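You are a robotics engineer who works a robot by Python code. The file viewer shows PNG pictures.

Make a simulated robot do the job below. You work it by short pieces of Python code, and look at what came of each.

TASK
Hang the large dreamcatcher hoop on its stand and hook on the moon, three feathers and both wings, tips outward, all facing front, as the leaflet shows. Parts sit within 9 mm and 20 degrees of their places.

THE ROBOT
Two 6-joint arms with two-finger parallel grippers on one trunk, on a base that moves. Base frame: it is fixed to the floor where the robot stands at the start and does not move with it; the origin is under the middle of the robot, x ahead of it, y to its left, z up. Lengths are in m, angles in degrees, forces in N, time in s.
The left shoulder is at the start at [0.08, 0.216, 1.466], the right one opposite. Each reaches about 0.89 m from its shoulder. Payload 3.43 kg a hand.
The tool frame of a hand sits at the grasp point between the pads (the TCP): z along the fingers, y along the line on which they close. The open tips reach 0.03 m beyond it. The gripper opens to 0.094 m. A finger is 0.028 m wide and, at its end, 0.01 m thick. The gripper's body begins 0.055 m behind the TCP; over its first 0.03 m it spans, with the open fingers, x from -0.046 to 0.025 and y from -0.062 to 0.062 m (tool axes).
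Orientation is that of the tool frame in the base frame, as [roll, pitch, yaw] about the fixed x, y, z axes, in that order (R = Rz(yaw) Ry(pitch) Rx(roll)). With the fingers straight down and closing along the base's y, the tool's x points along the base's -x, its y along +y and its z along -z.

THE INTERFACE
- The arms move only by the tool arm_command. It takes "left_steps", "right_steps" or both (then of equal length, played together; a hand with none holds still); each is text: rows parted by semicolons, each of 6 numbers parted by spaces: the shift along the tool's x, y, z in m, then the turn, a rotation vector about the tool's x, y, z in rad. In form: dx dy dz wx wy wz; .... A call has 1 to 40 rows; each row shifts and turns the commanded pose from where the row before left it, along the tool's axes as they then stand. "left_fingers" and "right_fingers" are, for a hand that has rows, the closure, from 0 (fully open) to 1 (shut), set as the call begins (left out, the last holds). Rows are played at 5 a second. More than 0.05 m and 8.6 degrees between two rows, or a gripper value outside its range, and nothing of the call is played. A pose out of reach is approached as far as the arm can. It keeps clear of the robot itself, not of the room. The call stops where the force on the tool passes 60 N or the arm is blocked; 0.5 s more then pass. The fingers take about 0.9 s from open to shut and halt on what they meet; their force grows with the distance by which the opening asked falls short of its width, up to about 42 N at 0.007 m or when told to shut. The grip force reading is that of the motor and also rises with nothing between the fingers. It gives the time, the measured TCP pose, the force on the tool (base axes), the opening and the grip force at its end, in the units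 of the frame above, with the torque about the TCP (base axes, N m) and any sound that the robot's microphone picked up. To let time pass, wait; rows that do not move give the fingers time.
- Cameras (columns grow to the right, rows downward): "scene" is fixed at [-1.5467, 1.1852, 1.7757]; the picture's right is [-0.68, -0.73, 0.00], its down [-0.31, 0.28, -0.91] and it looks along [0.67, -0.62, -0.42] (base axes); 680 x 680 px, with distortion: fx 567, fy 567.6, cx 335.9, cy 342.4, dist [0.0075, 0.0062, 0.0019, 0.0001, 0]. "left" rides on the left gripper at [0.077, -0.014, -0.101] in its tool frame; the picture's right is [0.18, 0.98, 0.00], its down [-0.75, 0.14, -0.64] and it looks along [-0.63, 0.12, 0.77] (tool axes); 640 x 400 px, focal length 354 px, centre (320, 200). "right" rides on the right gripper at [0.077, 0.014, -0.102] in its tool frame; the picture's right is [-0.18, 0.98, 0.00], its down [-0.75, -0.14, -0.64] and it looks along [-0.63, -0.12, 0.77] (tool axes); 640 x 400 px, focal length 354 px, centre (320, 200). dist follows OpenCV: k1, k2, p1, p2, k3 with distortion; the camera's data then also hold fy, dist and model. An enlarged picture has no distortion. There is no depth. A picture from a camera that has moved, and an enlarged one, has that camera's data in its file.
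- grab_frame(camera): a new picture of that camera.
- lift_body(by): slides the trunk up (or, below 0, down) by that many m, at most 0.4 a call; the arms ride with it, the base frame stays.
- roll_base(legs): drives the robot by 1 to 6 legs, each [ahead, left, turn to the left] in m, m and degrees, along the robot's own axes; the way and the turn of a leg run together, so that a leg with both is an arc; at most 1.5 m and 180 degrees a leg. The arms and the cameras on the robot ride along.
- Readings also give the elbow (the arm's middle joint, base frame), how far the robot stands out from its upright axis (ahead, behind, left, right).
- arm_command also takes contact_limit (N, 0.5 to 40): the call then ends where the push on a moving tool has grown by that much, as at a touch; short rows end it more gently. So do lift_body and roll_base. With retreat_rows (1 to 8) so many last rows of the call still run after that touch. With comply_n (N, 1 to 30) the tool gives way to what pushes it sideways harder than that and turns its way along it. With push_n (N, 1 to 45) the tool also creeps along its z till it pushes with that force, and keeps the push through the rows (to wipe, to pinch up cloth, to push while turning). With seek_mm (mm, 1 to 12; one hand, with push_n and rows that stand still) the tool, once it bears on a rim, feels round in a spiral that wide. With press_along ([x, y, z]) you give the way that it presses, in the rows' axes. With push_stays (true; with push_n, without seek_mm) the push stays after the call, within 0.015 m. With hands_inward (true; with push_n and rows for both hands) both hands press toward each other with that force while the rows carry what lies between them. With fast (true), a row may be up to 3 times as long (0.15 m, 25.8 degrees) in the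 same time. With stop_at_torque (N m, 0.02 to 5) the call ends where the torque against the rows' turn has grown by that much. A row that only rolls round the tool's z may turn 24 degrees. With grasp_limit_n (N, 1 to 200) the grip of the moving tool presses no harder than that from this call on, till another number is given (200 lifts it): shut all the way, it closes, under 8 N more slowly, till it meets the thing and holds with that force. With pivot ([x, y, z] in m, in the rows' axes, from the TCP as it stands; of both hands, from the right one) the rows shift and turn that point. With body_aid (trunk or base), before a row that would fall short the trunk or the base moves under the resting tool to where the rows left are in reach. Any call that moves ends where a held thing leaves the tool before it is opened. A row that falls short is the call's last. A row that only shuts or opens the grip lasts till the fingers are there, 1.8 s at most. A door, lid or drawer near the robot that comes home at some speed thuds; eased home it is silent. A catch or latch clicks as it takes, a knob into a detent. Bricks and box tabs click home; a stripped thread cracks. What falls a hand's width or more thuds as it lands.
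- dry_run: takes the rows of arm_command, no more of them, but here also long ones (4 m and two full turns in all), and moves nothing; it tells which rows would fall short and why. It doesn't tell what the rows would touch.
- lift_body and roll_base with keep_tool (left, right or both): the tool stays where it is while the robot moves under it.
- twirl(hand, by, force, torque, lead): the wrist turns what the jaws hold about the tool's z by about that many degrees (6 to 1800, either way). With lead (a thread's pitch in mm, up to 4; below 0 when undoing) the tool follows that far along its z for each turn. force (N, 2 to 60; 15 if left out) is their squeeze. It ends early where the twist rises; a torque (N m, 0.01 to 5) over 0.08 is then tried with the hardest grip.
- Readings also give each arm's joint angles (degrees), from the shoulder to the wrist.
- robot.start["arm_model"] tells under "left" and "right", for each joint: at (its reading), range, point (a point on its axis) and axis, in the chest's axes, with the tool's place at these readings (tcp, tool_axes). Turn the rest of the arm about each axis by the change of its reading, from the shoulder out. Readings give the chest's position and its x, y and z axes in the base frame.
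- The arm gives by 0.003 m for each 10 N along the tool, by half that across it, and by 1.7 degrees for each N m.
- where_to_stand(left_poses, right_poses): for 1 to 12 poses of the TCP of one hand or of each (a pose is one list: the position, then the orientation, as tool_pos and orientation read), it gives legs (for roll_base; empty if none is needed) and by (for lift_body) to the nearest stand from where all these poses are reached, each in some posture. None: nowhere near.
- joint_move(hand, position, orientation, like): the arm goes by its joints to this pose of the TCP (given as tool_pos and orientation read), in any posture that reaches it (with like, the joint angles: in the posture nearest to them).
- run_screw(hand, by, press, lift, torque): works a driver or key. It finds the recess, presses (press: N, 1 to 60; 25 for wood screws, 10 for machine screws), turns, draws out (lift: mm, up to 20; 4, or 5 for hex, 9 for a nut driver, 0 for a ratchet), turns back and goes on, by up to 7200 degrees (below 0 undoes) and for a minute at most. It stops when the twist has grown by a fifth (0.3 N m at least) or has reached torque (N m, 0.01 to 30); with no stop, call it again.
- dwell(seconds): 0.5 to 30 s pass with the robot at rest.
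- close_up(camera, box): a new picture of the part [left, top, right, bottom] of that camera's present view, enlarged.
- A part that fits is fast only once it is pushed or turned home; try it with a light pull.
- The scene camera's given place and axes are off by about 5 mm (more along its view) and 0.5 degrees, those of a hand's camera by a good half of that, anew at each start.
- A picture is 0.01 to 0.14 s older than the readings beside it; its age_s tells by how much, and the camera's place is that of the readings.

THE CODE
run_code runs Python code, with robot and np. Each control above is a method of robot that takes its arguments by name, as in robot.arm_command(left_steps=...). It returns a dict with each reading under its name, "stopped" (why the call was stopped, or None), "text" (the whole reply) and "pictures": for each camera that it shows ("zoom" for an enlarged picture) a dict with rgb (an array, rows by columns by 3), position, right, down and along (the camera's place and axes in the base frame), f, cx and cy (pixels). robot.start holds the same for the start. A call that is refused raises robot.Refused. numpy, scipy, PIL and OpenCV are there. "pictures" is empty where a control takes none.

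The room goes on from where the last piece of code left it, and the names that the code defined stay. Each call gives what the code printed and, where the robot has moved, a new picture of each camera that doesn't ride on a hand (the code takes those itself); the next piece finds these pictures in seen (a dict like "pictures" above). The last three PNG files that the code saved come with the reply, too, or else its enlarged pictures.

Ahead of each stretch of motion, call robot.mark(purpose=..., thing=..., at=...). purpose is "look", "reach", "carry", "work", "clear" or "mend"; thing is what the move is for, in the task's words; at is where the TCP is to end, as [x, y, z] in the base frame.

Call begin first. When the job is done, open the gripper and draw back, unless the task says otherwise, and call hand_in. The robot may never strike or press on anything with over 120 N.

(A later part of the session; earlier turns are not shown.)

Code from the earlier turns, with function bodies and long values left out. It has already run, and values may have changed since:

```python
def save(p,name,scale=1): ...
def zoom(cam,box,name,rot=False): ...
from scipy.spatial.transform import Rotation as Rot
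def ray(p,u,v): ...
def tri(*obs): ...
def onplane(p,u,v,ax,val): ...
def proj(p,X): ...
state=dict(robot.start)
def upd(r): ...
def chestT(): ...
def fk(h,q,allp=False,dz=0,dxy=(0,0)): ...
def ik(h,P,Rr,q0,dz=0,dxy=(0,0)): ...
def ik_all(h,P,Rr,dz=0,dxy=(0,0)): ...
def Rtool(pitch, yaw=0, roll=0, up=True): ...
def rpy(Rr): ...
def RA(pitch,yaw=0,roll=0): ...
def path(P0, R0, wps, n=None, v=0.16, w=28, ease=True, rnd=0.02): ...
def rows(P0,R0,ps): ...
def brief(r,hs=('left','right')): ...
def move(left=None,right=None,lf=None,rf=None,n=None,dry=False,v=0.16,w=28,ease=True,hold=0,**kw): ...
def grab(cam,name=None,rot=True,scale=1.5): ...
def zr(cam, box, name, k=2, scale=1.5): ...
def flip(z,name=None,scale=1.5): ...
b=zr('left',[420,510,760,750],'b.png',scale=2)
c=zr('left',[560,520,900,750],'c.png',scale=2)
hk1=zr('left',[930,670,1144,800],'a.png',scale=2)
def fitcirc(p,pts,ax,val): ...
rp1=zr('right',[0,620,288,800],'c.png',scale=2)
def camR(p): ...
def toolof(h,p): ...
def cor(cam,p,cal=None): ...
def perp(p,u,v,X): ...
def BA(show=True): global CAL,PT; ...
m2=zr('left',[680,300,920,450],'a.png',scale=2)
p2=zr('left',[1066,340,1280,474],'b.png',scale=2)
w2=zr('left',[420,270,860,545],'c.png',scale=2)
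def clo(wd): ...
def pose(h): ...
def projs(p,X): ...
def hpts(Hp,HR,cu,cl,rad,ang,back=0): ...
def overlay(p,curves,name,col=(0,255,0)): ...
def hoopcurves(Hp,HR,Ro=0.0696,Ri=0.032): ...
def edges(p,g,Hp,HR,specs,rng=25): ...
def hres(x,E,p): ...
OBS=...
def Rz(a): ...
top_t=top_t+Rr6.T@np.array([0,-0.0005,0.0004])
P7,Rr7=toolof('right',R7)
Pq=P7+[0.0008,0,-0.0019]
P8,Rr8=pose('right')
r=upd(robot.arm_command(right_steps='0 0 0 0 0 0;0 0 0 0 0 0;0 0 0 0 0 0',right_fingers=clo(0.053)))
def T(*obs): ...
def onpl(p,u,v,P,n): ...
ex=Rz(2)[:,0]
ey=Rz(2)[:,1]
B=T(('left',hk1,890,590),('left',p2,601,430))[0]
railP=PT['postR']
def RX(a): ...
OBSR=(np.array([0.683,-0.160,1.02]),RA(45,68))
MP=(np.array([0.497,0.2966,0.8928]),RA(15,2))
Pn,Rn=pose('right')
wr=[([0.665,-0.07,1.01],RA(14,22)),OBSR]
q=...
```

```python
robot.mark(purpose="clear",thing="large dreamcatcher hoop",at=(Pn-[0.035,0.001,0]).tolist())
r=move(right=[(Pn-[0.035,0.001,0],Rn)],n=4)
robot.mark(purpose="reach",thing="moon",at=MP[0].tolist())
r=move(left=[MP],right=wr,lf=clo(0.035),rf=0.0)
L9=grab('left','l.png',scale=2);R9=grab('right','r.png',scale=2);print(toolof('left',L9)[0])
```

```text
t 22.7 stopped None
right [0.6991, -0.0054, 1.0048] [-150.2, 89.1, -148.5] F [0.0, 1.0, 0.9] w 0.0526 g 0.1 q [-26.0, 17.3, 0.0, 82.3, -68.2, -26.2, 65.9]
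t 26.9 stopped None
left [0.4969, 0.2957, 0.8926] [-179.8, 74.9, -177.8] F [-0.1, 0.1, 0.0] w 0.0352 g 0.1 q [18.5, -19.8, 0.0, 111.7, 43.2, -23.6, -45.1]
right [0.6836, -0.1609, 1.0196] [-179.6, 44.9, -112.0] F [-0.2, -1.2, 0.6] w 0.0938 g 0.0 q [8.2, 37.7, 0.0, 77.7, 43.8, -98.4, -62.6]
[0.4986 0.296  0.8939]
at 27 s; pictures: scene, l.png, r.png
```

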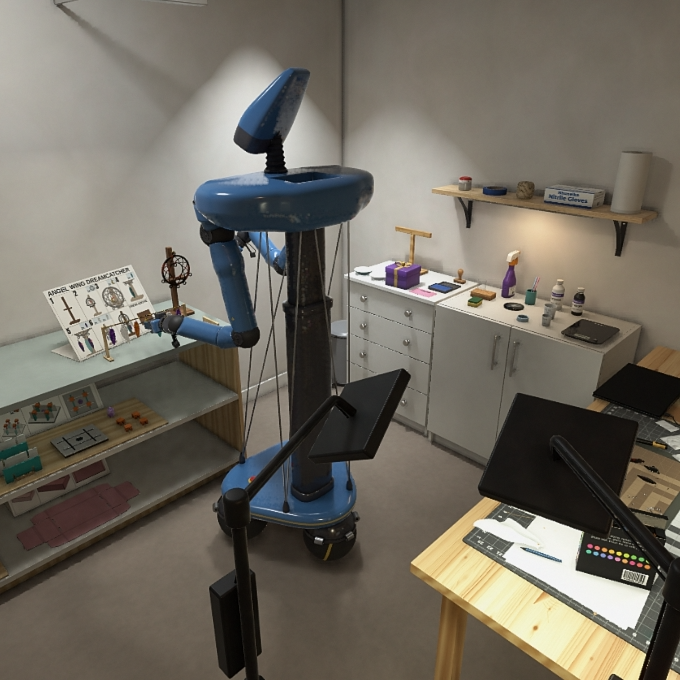

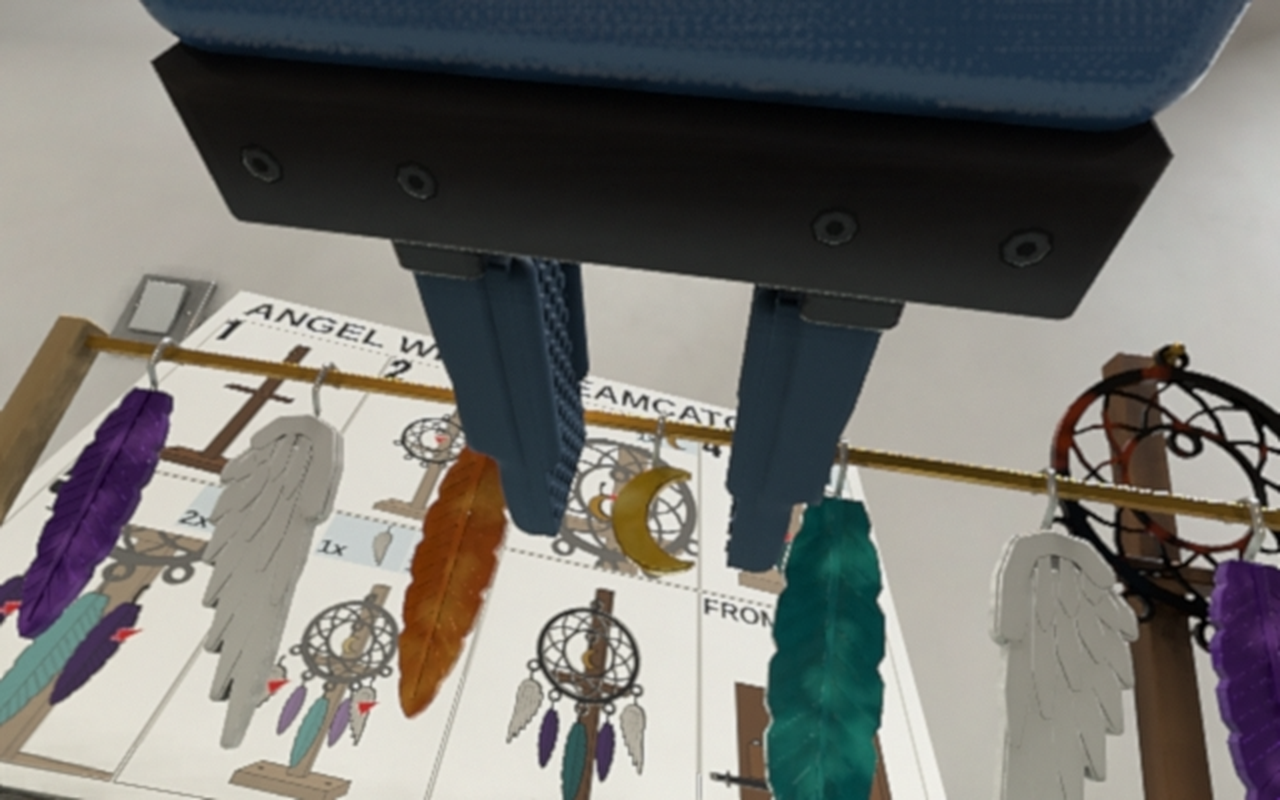

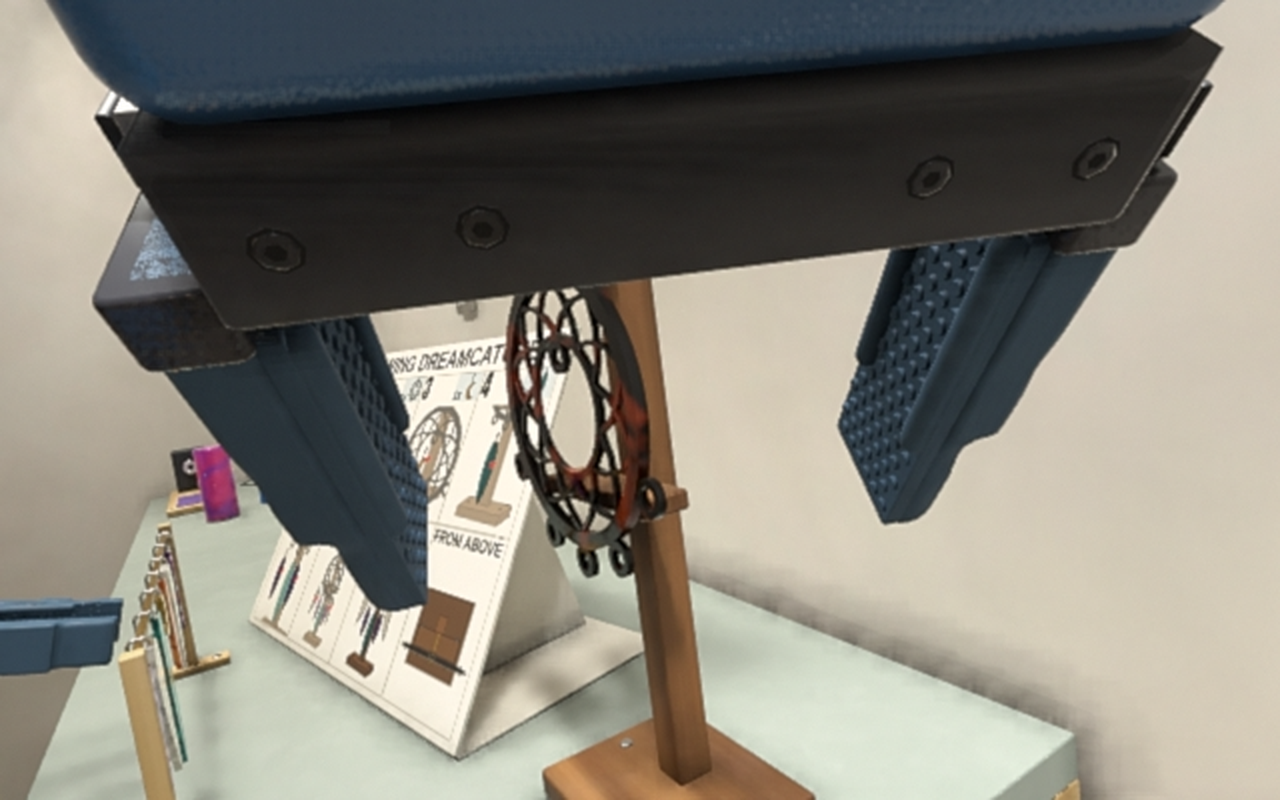

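```python
m9=zr('left',[500,390,820,590],'a.png',scale=2)
rr9=zr('right',[20,510,300,685],'b.png',scale=2)
rh9=zr('right',[420,420,720,607],'c.png',scale=2)
```

```text
at 27 s; pictures: a.png, b.png, c.png
```

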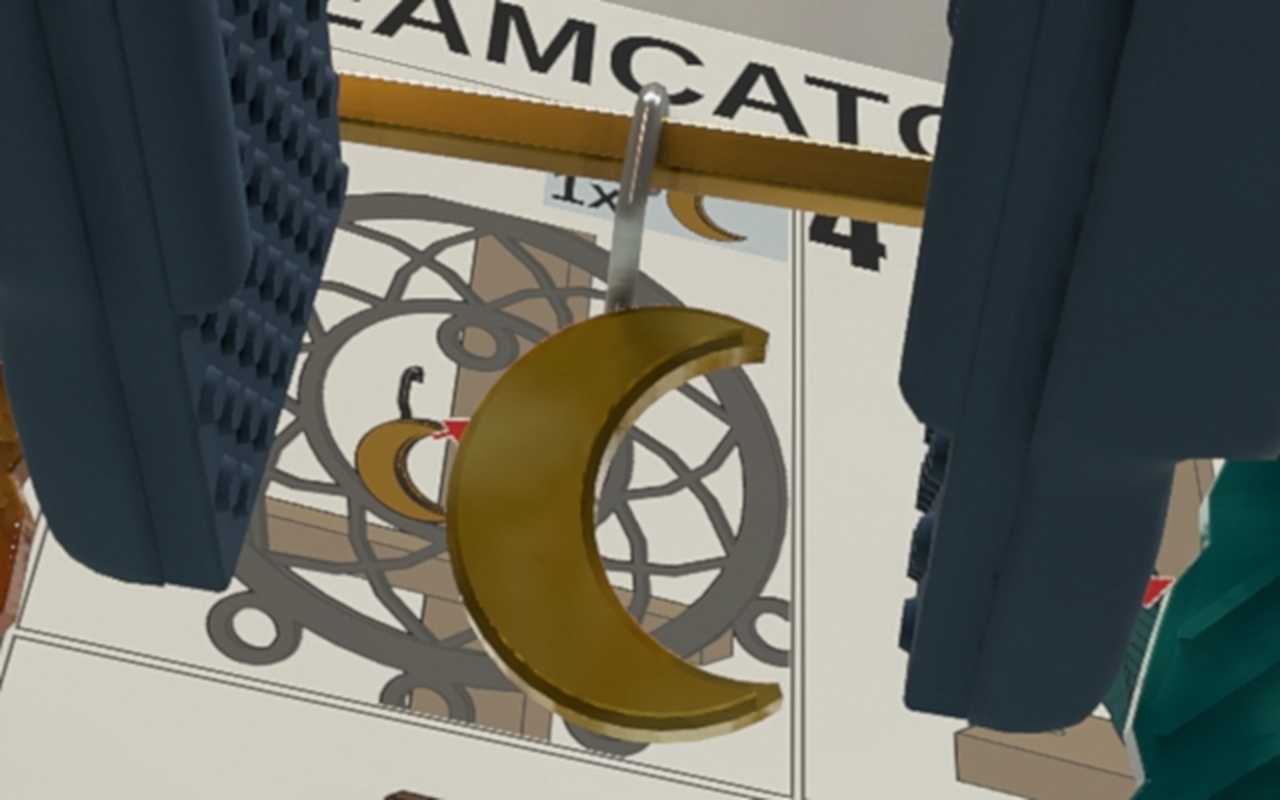

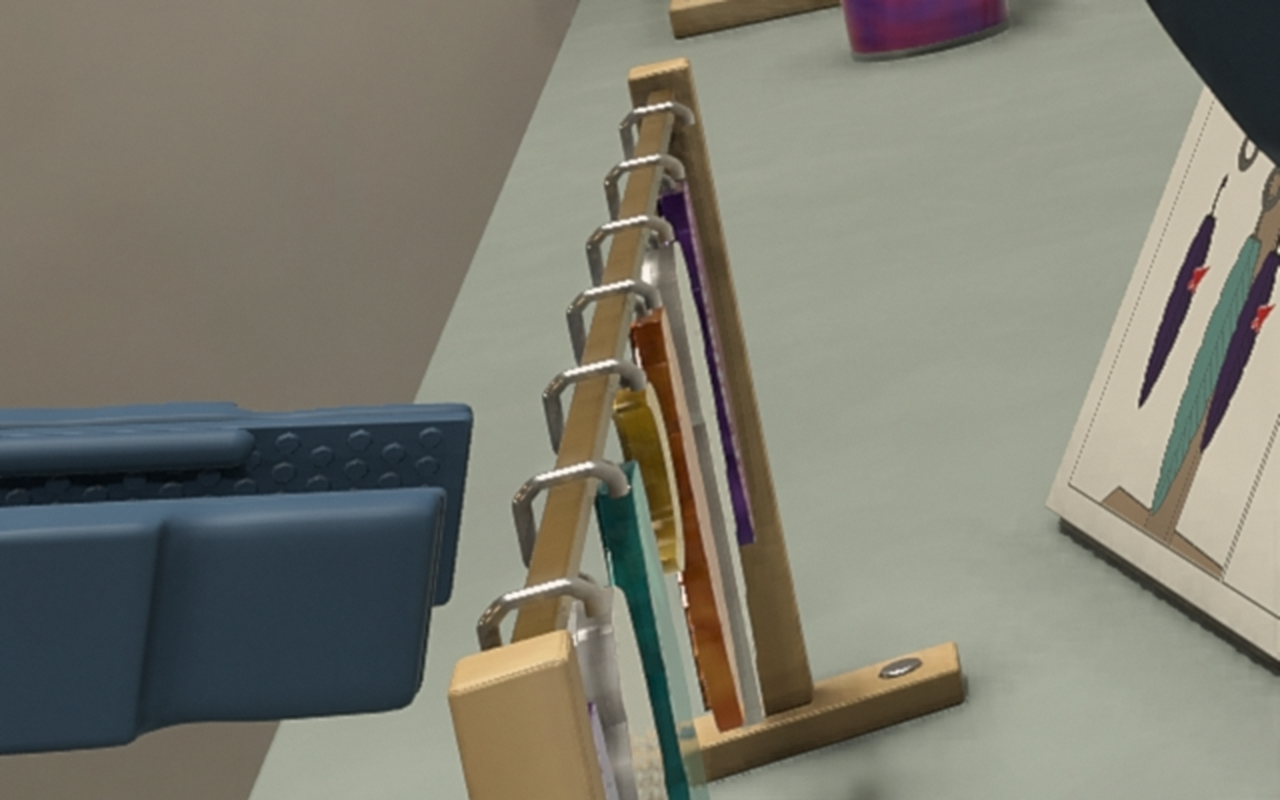

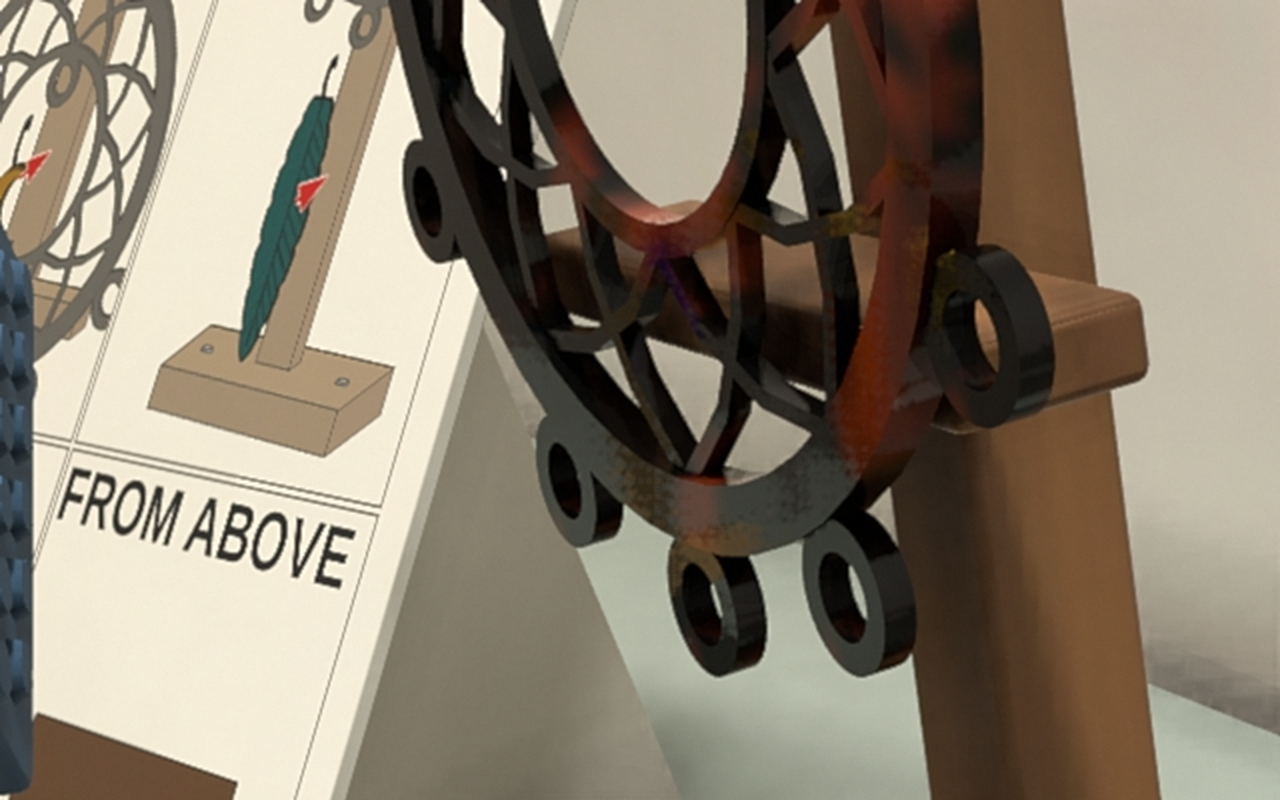

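```python
pl9=zr('left',[0,300,760,775],'a.png',scale=2)
pr9=zr('left',[640,400,1280,800],'b.png',scale=2)
sh9=zoom('scene',[155,240,205,290],'c.png')
```

```text
at 27 s; pictures: a.png, b.png, c.png
```

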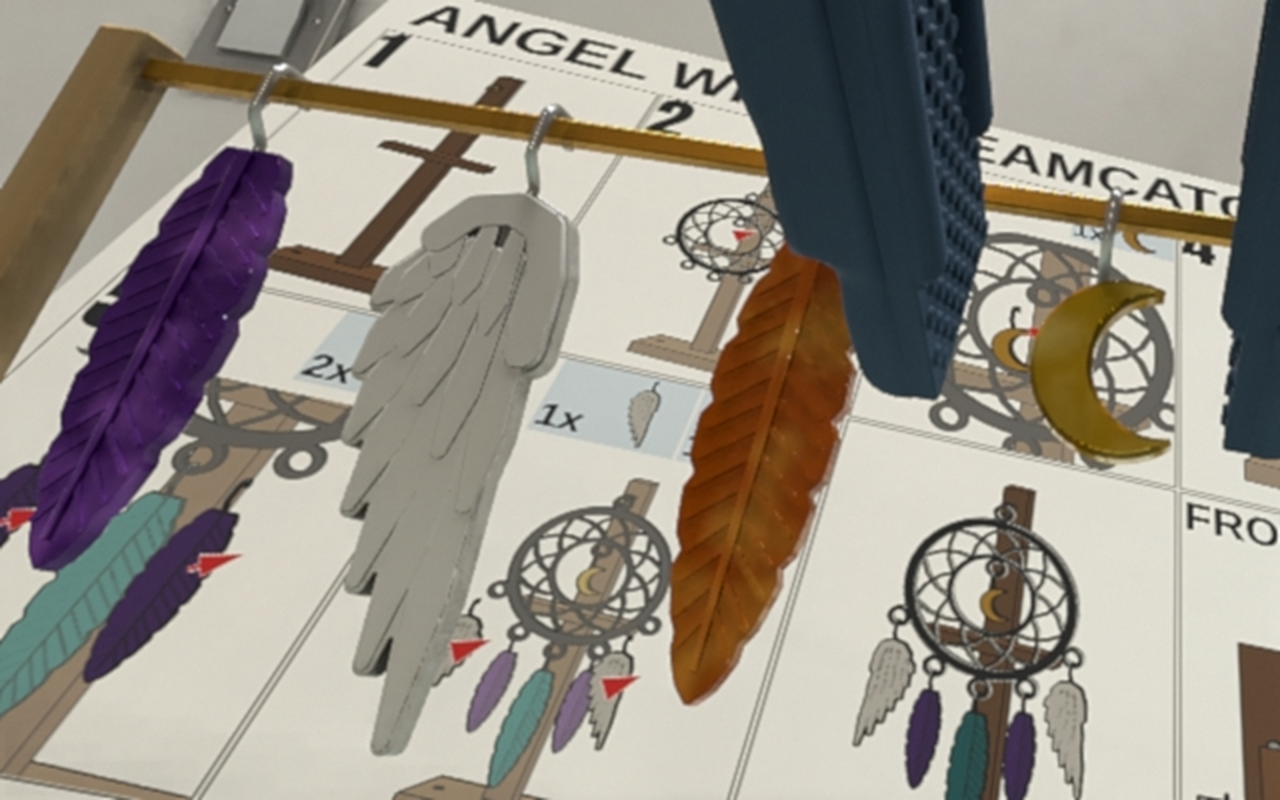

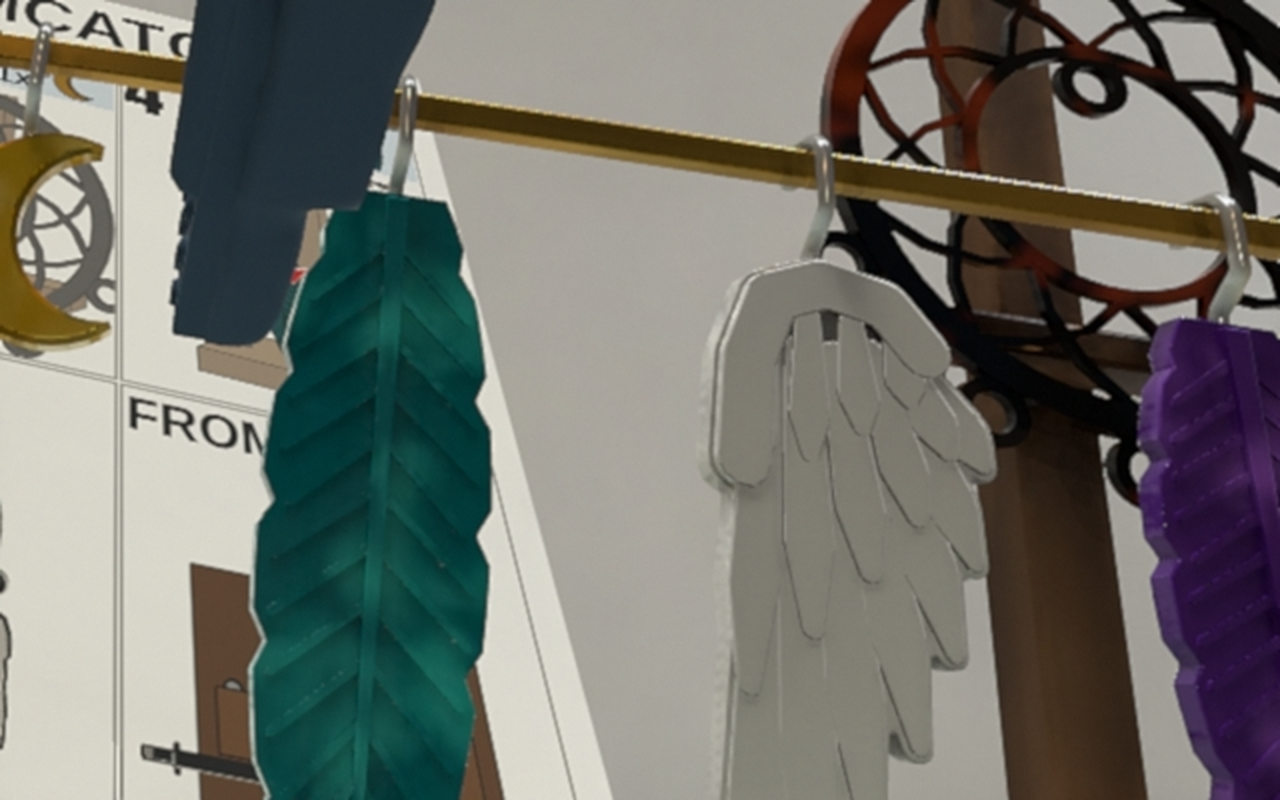

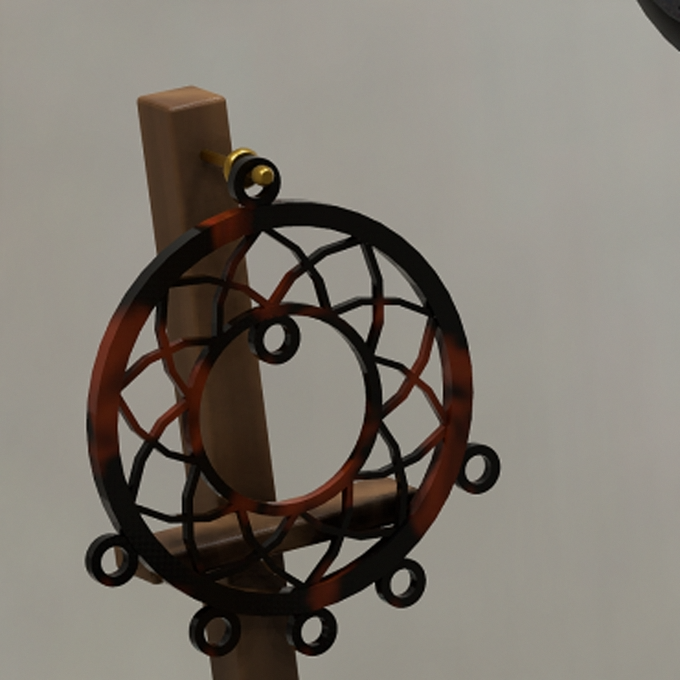

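```python
OBS+=[('right',rh9,425,200,'hL'),('scene',sh9,112,560,'hL'),('left',pr9,993,407,'hL'),
('right',rh9,563,481,'hL2'),('scene',sh9,216,632,'hL2'),('right',rh9,699,607,'hC'),('scene',sh9,315,631,'hC'),
('right',rh9,842,594,'hR2'),('scene',sh9,403,582,'hR2'),('right',rh9,969,339,'hR'),('scene',sh9,478,468,'hR'),
('left',pr9,1091,85,'hM'),('scene',sh9,277,340,'hM'),('right',rr9,510,661,'postR'),('right',rr9,659,66,'postL'),
('left',m9,779,684,'hornLo'),('left',m2,526,660,'hornLo'),('left',m9,768,336,'hornUp'),('left',m2,515,332,'hornUp'),('left',c,620,645,'hornUp')]
OBS=[o for o in OBS if not(o[0]=='scene' and o[4]=='sR')]
BA()
cr=cor('right',rr9)
ys=dict(p1=0.446,wR=0.397,o=0.347,m=0.3005,t=0.251,wL=0.2,p2=0.152)
for k,pts in dict(m=[(549,398),(562,377),(610,367),(635,381),(630,392)],t=[(520,505),(531,484),(592,468),(622,488)],wL=[(486,630),(500,604),(563,586),(597,605)],wR=[(593,243),(604,230),(646,221),(667,234)],p1=[(626,128),(636,115),(672,107),(688,119)]).items():
    print(k,[np.round(onplane(cr,u,v,1,ys[k])[[0,2]],4).tolist() for u,v in pts])
```

```text
res left peg [-0.6386  0.6507]
res right eR [-0.2746  0.9775]
res right eL [0.0348 1.0825]
res scene fN [-0.4479  0.6889]
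res right hL [0.1072 7.2839]
res scene hL [23.5993 -0.2366]
res left hL [ -1.6813 -29.145 ]
res scene hM [-1.4293 -0.0285]
res left hornUp [ 0.3106 -0.7229]
res left hornUp [-1.1621  0.1829]
{'left': array([ 0.0018, -0.0019, -0.007 ,  0.0008,  0.0026, -0.0001]), 'right': array([ 0.0027, -0.0006, -0.0014,  0.0035, -0.0001,  0.0026]), 'scene': array([ 0.0007, -0.0005,  0.0025, -0.0015, -0.0002,  0.0038])} [0.0136 0.0476 0.0297] cost 152.0076448636764
M5 [0.6489 0.0161 1.0321]
cbR [ 0.7578 -0.005   0.9638]
collar [0.7581 0.0445 1.0846]
eL [0.5317 0.1031 0.8092]
eM [0.5954 0.0374 0.8087]
eR [ 0.537  -0.0329  0.8094]
eR2 [ 0.5019 -0.0007  0.8099]
eT [0.6478 0.0395 0.8093]
fF [0.5776 0.1257 0.7885]
fN [0.5366 0.1247 0.7888]
hC [0.7519 0.0435 0.927 ]
hL [0.7411 0.0898 0.9648]
hL2 [0.7511 0.0793 0.9353]
hM [0.753  0.0451 1.0284]
hR [ 0.7546 -0.0244  0.9684]
hR2 [0.7536 0.0087 0.9359]
hornLo [0.547  0.2865 0.8781]
hornUp [0.5501 0.2904 0.9008]
pbL [0.7831 0.0548 0.7984]
pbR [0.784  0.0348 0.7984]
peg [0.7451 0.0437 1.0851]
pegroot [0.7837 0.0457 1.0844]
postL [0.543  0.4783 0.9192]
postR [0.5571 0.124  0.9186]
sL [0.7815 0.0893 0.7983]
sR [0.7843 0.0004 0.7987]
m [[0.5403, 0.9026], [0.5423, 0.9052], [0.5482, 0.9049], [0.5508, 0.902], [0.5499, 0.9005]]
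t [[0.5418, 0.901], [0.5434, 0.9034], [0.5502, 0.9035], [0.553, 0.8998]]
wL [[0.5438, 0.9005], [0.5456, 0.9031], [0.5519, 0.9033], [0.5548, 0.8999]]
wR [[0.5372, 0.9044], [0.5391, 0.9062], [0.5451, 0.9061], [0.5477, 0.9031]]
p1 [[0.5395, 0.9144], [0.5414, 0.9164], [0.547, 0.9165], [0.549, 0.9136]]
at 27 s; pictures: none, as the robot has not moved
```

```python
OBS=[(o[0],o[1],o[2],o[3],'hL2') if (o[0]=='left' and o[4]=='hL') else o for o in OBS if not(o[1] is c and o[4]=='hornUp')]
BA()
cr=cor('right',rr9)
for k,pts in dict(m=[(574,313),(586,297),(631,287),(654,302)],t=[(549,398),(562,377),(610,367),(635,381)],wL=[(520,505),(531,484),(592,468),(622,488)],p2=[(486,630),(500,604),(563,586),(597,605)],wR=[(610,183),(620,169),(660,161),(678,173)],p1=[(626,128),(636,115),(672,107),(688,119)]).items():
    print(k,[np.round(onplane(cr,u,v,1,ys[k])[[0,2]],4).tolist() for u,v in pts])
def railx(y): return PT['postR'][0]+(y-PT['postR'][1])*(PT['postL'][0]-PT['postR'][0])/(PT['postL'][1]-PT['postR'][1])
cm=cor('left',m9);RP=np.array([railx(0.3),0.3,0.9])
print(RP,'moon',[np.round(onpl(cm,u,v,RP-0.002*ex,ex),4).tolist() for u,v in[(447,510),(768,336),(779,684),(660,727),(680,307)]],'hook',onpl(cm,651,100,RP-0.004*ex,ex))
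print('rail top/bottom front',onpl(cm,800,141,RP-0.002*ex,ex),onpl(cm,800,182,RP-0.002*ex,ex))
```

```text
res left peg [-0.7096  0.6575]
res right eR [-0.2667  0.9588]
res right eL [0.0373 1.0708]
res scene fN [-0.37    0.7006]
res scene postL [ 0.3653 -0.6476]
res left hL2 [0.1315 0.823 ]
res scene hM [-1.2553 -0.0287]
{'left': array([ 0.002 , -0.0019, -0.0067,  0.0006,  0.0015, -0.0002]), 'right': array([ 0.0027, -0.0007, -0.0012,  0.0028, -0.    ,  0.0024]), 'scene': array([ 0.0014, -0.0005,  0.003 , -0.0016, -0.0006,  0.0041])} [0.0136 0.0474 0.0296] cost 24.644507183167107
M5 [0.6489 0.0161 1.0321]
cbR [ 0.7566 -0.0044  0.9643]
collar [0.7579 0.0444 1.0846]
eL [0.5319 0.103  0.8091]
eM [0.5956 0.0373 0.8087]
eR [ 0.5373 -0.0329  0.8094]
eR2 [ 0.5022 -0.0008  0.8099]
eT [0.648  0.0394 0.8093]
fF [0.5778 0.1256 0.7885]
fN [0.5368 0.1246 0.7888]
hC [0.752  0.0436 0.9272]
hL [0.75   0.1126 0.9683]
hL2 [0.7511 0.0794 0.9358]
hM [0.753  0.045  1.0285]
hR [ 0.7546 -0.0244  0.9685]
hR2 [0.7536 0.0088 0.9361]
hornLo [0.5469 0.2865 0.8782]
hornUp [0.5479 0.2906 0.9003]
pbL [0.7829 0.0547 0.7988]
pbR [0.7837 0.0347 0.7988]
peg [0.745  0.0436 1.0851]
pegroot [0.7835 0.0456 1.0845]
postL [0.5431 0.4781 0.9194]
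postR [0.5573 0.124  0.9187]
sL [0.7813 0.0891 0.7986]
sR [0.7841 0.0004 0.7991]
m [[0.5454, 0.9143], [0.5472, 0.9162], [0.5527, 0.9161], [0.5551, 0.9131]]
t [[0.5474, 0.9144], [0.5492, 0.9168], [0.5545, 0.9166], [0.5569, 0.9139]]
wL [[0.5496, 0.9145], [0.5511, 0.9167], [0.5572, 0.9167], [0.5597, 0.9134]]
p2 [[0.5517, 0.9146], [0.5533, 0.9169], [0.559, 0.9171], [0.5616, 0.914]]
wR [[0.5414, 0.9143], [0.5432, 0.9163], [0.5489, 0.9162], [0.5511, 0.9134]]
p1 [[0.5397, 0.9147], [0.5415, 0.9167], [0.5472, 0.9168], [0.5492, 0.9139]]
[0.5503 0.3    0.9   ] moon [[0.5479, 0.3087, 0.8859], [0.5486, 0.2905, 0.9006], [0.5487, 0.2865, 0.8786], [0.5485, 0.2932, 0.8748], [0.5484, 0.2964, 0.9016]] hook [0.5462 0.3004 0.9149]
rail top/bottom front [0.5486 0.2904 0.9144] [0.5486 0.29   0.9115]
at 27 s; pictures: none, as the robot has not moved
```

```python
Rm=RA(15,2)
Gm=np.array([0.5503,0.2980,0.8875])-Rm[:,2]*0.0226
robot.mark(purpose="reach",thing="moon",at=Gm.tolist())
r=move(left=[(Gm,Rm)],n=6,contact_limit=3)
print(pose('left')[0],Gm)
ma=zr('left',[500,300,820,560],'a.png',scale=1.5)
rra=zr('right',[20,510,300,685],'b.png',scale=1.5)
```

```text
t 28.8 stopped None
left [0.5262, 0.2989, 0.8927] [179.1, 75.3, -179.3] F [0.3, -0.8, 0.0] w 0.0352 g 0.1 q [17.1, -15.2, 0.0, 107.8, 41.0, -23.1, -42.9]
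[0.5265 0.2971 0.8925] [0.5285 0.2972 0.8933]
at 29 s; pictures: scene, a.png, b.png
```

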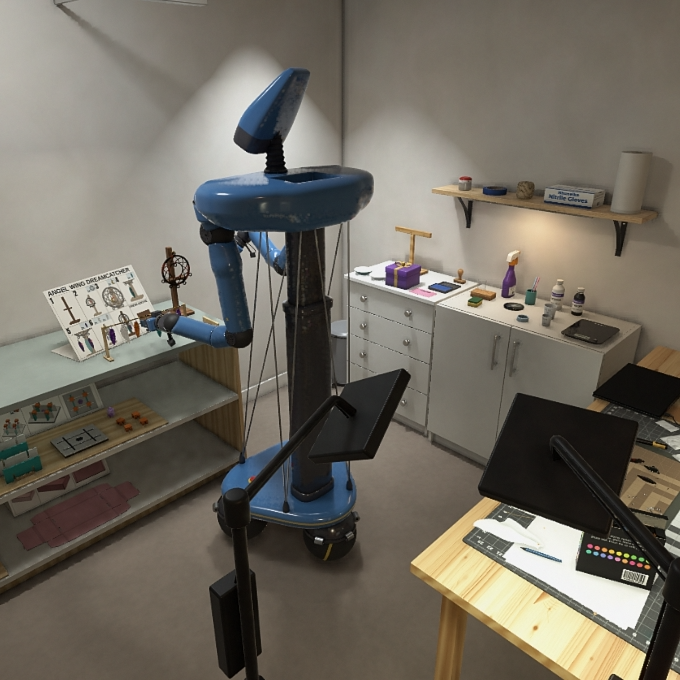

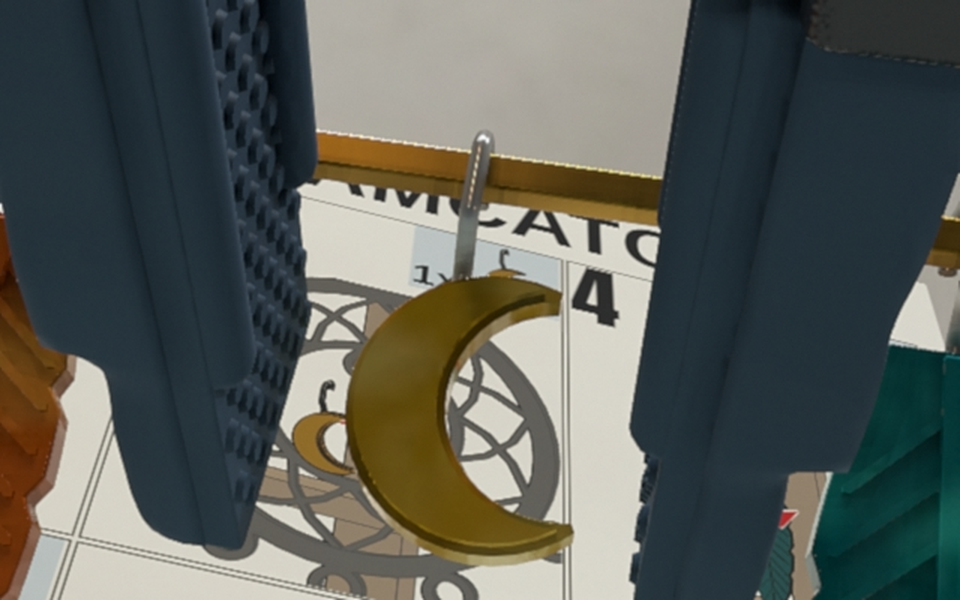

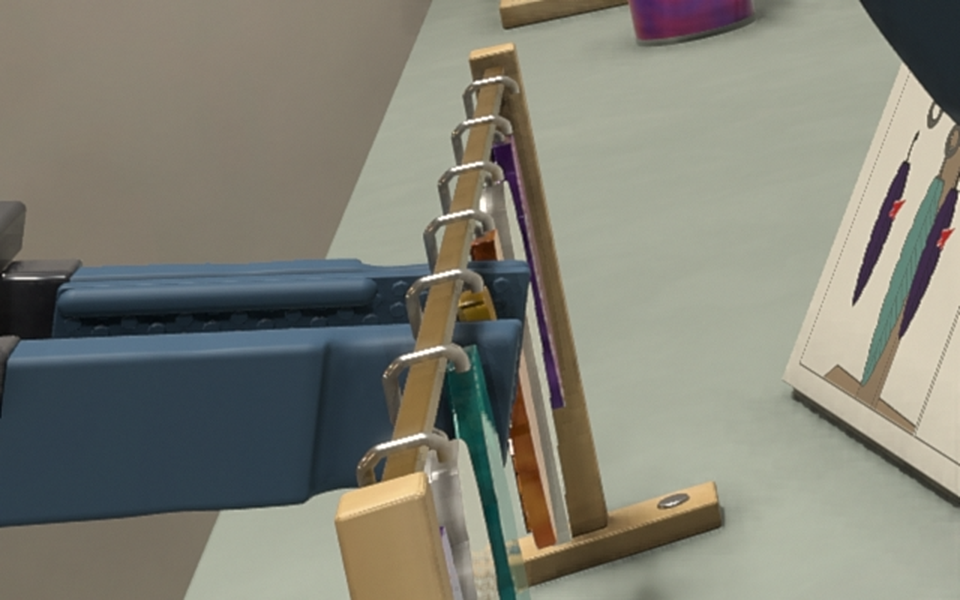

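```python
Gm2=Gm+[0,0.0047,0]
robot.mark(purpose="reach",thing="moon",at=Gm2.tolist())
r=move(left=[(Gm2,Rm)],n=3,hold=5,lf=1.0,grasp_limit_n=7)
print(pose('left')[0],Gm2)
mb=zr('left',[500,330,820,590],'a.png',scale=2)
rrb=zr('right',[20,510,300,685],'b.png',scale=1.5)
```

```text
t 31.1 stopped None
left [0.529, 0.3035, 0.8938] [-179.7, 75.0, -177.6] F [-0.1, 0.6, 0.4] w 0.0209 g 9.6 q [17.7, -14.6, 0.0, 107.8, 40.1, -23.9, -41.7]
[0.5294 0.3023 0.8951] [0.5285 0.3019 0.8933]
at 31 s; pictures: scene, a.png, b.png
```

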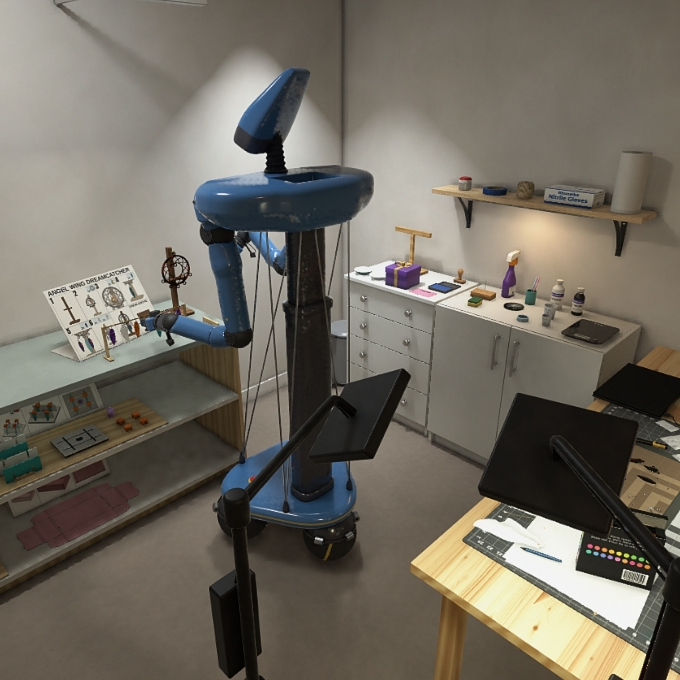

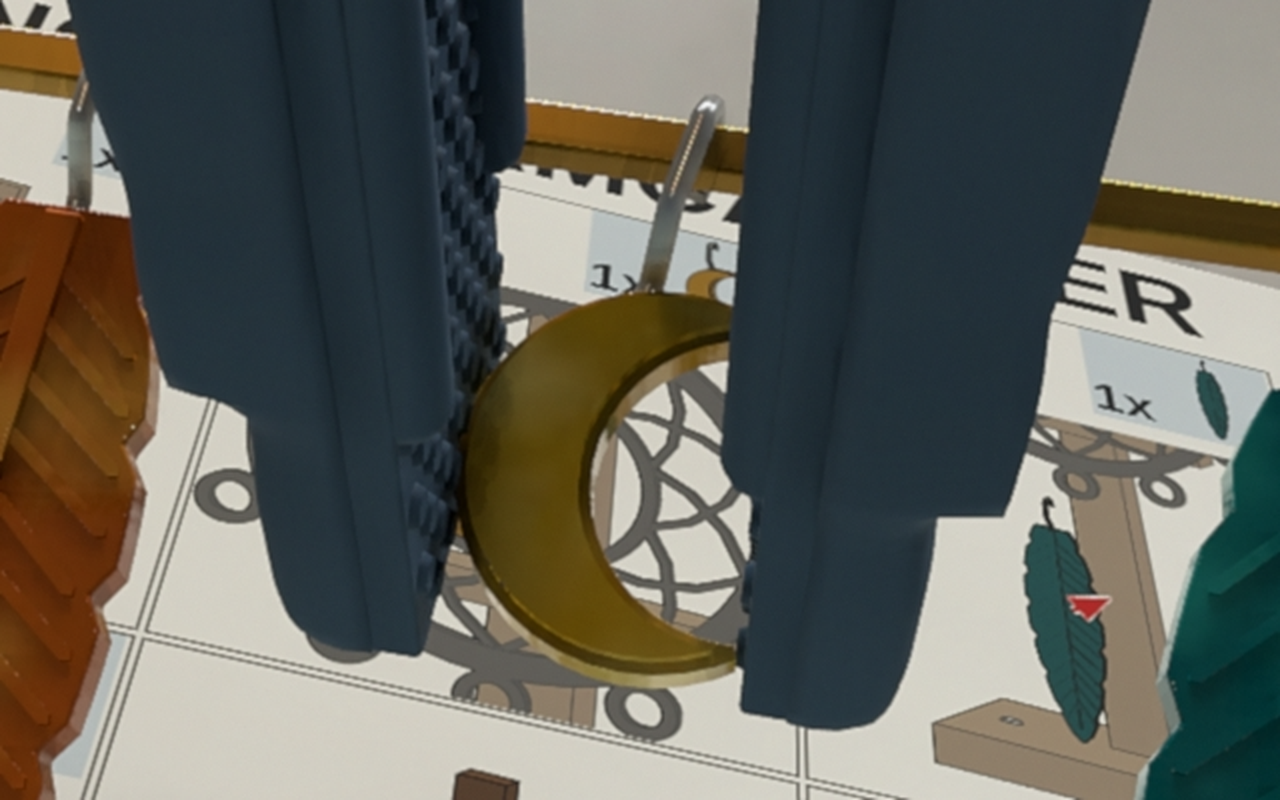

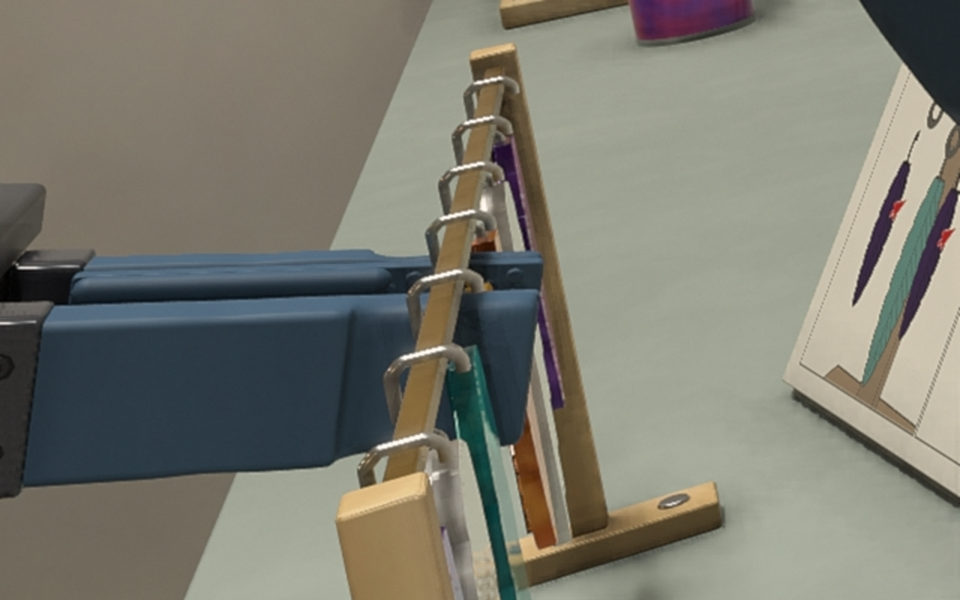

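```python
Pg,Rg=pose('left')
robot.mark(purpose="carry",thing="moon",at=(Pg+[-0.02,0,0.006]).tolist())
r=move(left=[(Pg+[-0.0003,0,0.0045],Rg)],n=3,contact_limit=2.5)
P1,R1_=pose('left');print(P1-Pg)
if r['stopped'] is None and 0.0033<(P1-Pg)[2]<0.0062:
    r=move(left=[(P1+[-0.007,0,0.0005],R1_),(P1+[-0.018,-0.0006,0.002],R1_)],n=5,contact_limit=2)
    print(pose('left')[0]-Pg)
mc=zr('left',[500,330,820,590],'a.png',scale=2)
rrc=zr('right',[20,510,300,685],'b.png',scale=2)
```

```text
t 31.9 stopped None
left [0.5279, 0.3022, 0.8972] [-179.6, 75.1, -177.4] F [0.1, 0.1, -0.7] w 0.0209 g 9.0 q [17.6, -14.7, 0.0, 108.5, 39.0, -24.3, -40.4]
[-0.0002 -0.0007  0.0033]
t 33.3 stopped None
left [0.5098, 0.3012, 0.8999] [-179.7, 75.1, -177.7] F [-0.5, 0.4, -0.6] w 0.0209 g 8.1 q [18.8, -17.7, 0.0, 111.4, 41.2, -25.0, -42.8]
[-0.0189 -0.0013  0.007 ]
at 33 s; pictures: scene, a.png, b.png
```

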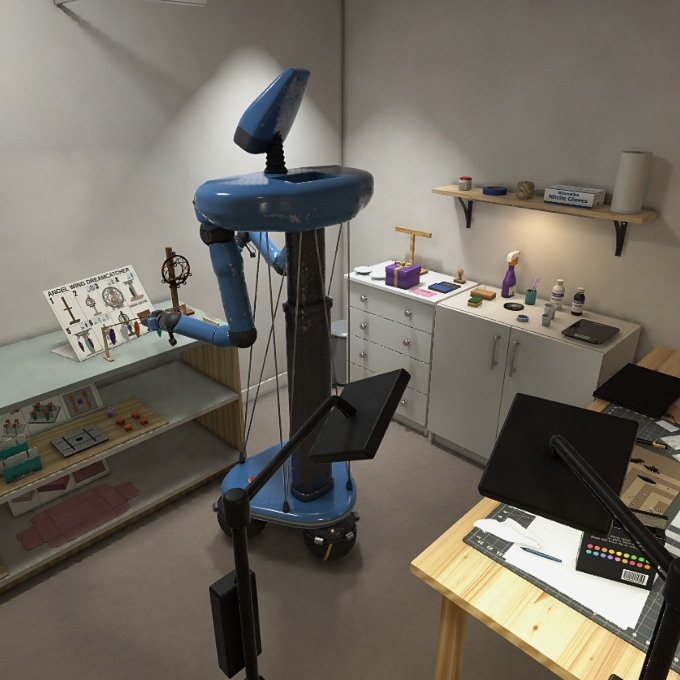

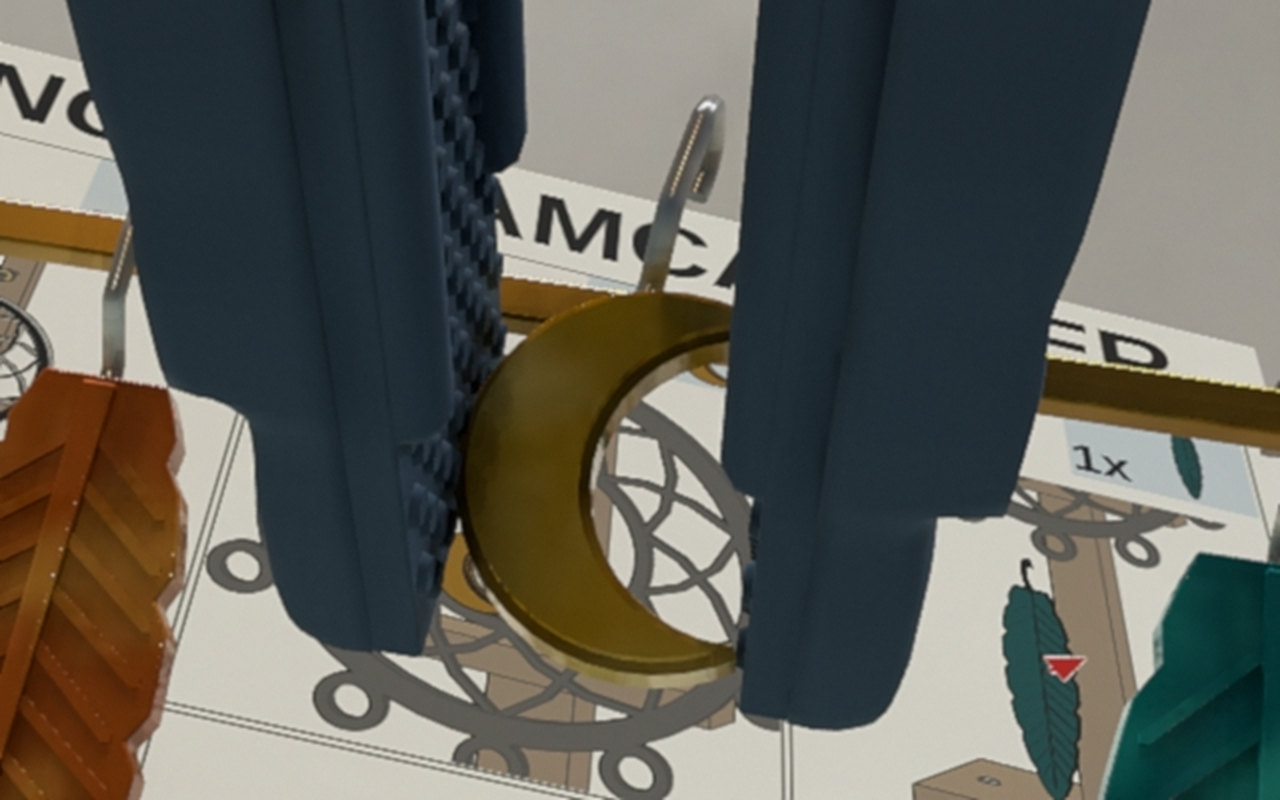

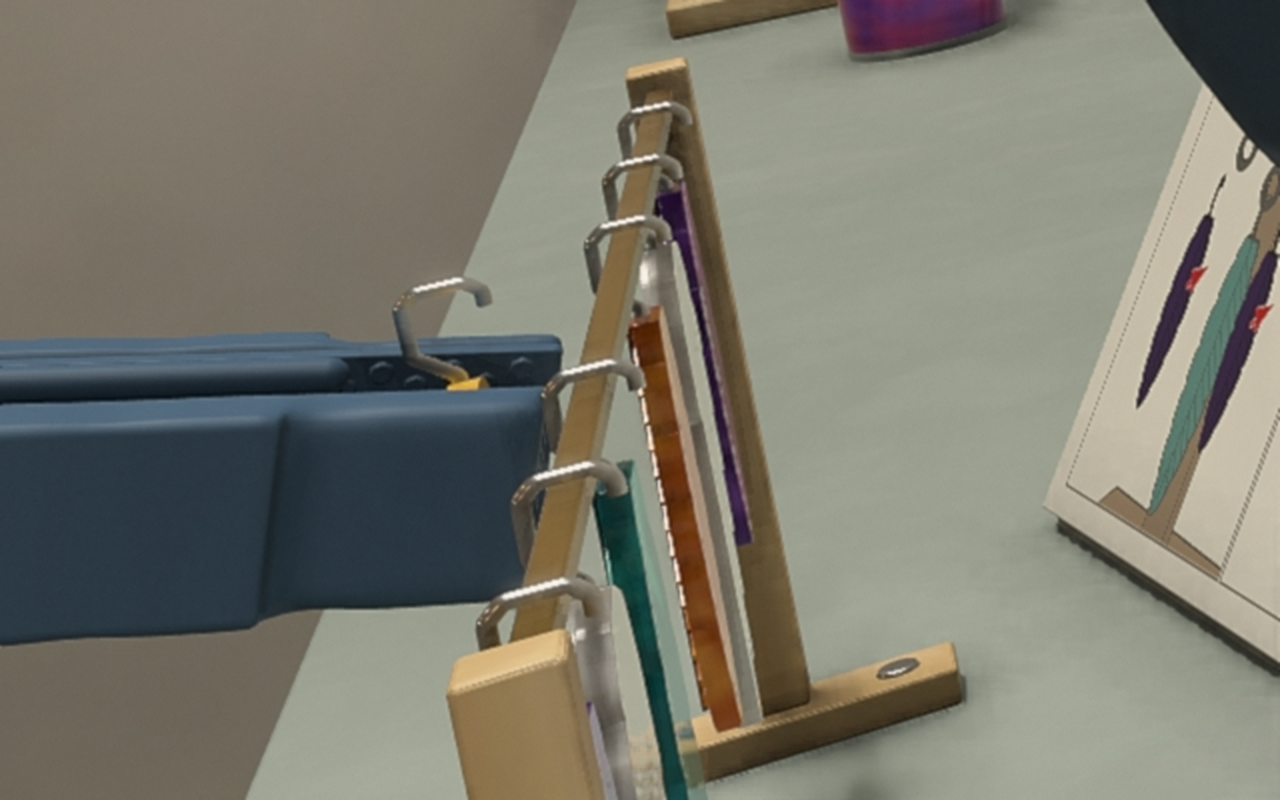

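```python
Pc,Rc=toolof('left',mc)
A1=T(('left',mc,710,108),('right',rrc,411,294));A2=T(('left',mc,702,192),('right',rrc,485,299));A3=T(('left',mc,662,218),('right',rrc,412,357))
print(A1,A2,A3)
K=A1[0]+ex*0.003
print('K',K,'expected',np.array([0.5503,0.3004,0.9162])+Pc-Pg,'lean',np.degrees(np.arctan2((A1[0]-A3[0])@ey,(A1[0]-A3[0])[2])))
K_t=Rc.T@(K-Pc);print(K_t)
Rmf=Rz(2)@RX(-10.8)@RA(15,0)
hole=PT['hM'].copy()
Kpre=hole+[0,0,0.0013]-ex*0.018
Ppre=Kpre-Rmf@K_t;print(Ppre)
wp=[([0.497,0.29,0.935],Rc),([0.53,0.20,0.99],Rz(2)@RX(-3)@RA(15,0)),([0.63,0.07,1.006],Rz(2)@RX(-9)@RA(15,0)),(Ppre-ex*0.025,Rmf),(Ppre,Rmf)]
q=np.array(state['left_joint angles'])
for P,Rr in path(Pc,Rc,wp)[::2]:
    q,e=ik('left',P,Rr,q);print(P,np.round(q),round(e,4))
move(left=wp,dry=True)
```

```text
(array([0.5276, 0.2991, 0.9227]), [0.0001, 0.0001]) (array([0.5357, 0.2995, 0.9197]), [0.0002, 0.0002]) (array([0.5261, 0.301 , 0.9131]), [0.0002, 0.0002])
K [0.5306 0.2992 0.9227] expected [0.5314 0.2991 0.9232] lean -11.302941991960838
[-0.025  -0.0026  0.014 ]
[0.715  0.0423 1.0091]
[0.5082 0.3002 0.9065] [ 19. -18.   0. 113.  40. -26. -41.] 0.0
[0.497  0.2891 0.9364] [ 17. -20.   0. 120.  31. -29. -32.] 0.0
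[0.5101 0.2453 0.9723] [  6. -19.   0. 125.   8. -32.  -6.] 0.0
[0.534  0.192  0.9916] [ -6. -14.   0. 125. -12. -37.  15.] 0.0
[0.5646 0.1408 0.999 ] [-15.  -7.   0. 120. -23. -41.  28.] 0.0
[0.6036 0.0928 1.0038] [-21.   1.   0. 113. -30. -43.  36.] 0.0
[0.6491 0.0567 1.0075] [-23.   9.   0. 103. -33. -43.  41.] 0.0
[0.6974 0.0415 1.0091] [-22.  17.   0.  92. -33. -40.  43.] 0.0
[0.715  0.0423 1.0091] [-21.  19.   0.  89. -33. -39.  43.] 0.0
17 every row is in reach
at 33 s; pictures: scene
```

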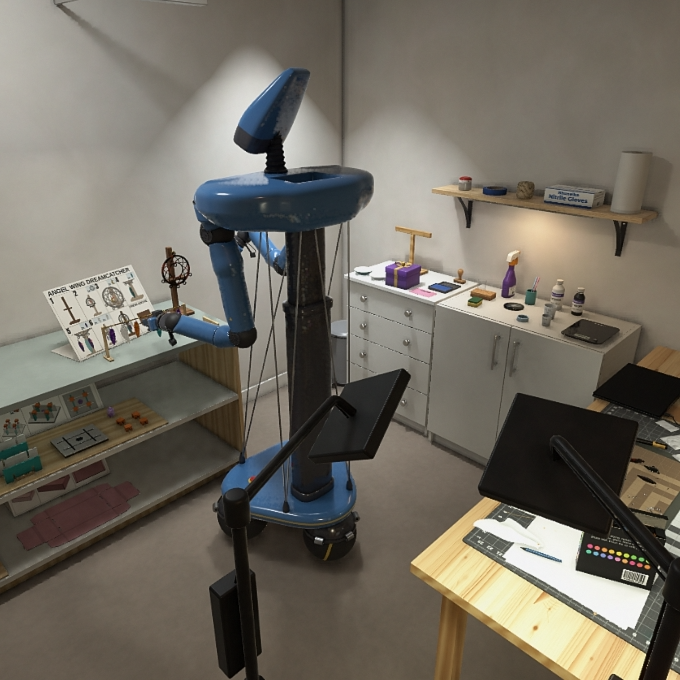

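```python
robot.mark(purpose="carry",thing="moon",at=Ppre.tolist())
r=move(left=wp,n=20)
Pn,Rn=pose('left');print('K',Pn+Rn@K_t,Kpre)
md=zr('left',[500,300,820,560],'a.png',scale=2)
rrd=zr('right',[440,300,680,450],'b.png',scale=2)
```

```text
t 37.9 stopped None
left [0.7164, 0.0448, 1.0078] [-143.1, 71.6, -142.6] F [-0.2, -0.5, -0.6] w 0.0209 g 8.2 q [-20.8, 19.4, 0.0, 88.7, -32.1, -38.1, 42.8]
K [0.7376 0.047  1.03  ] [0.735  0.0443 1.0298]
at 38 s; pictures: scene, a.png, b.png
```

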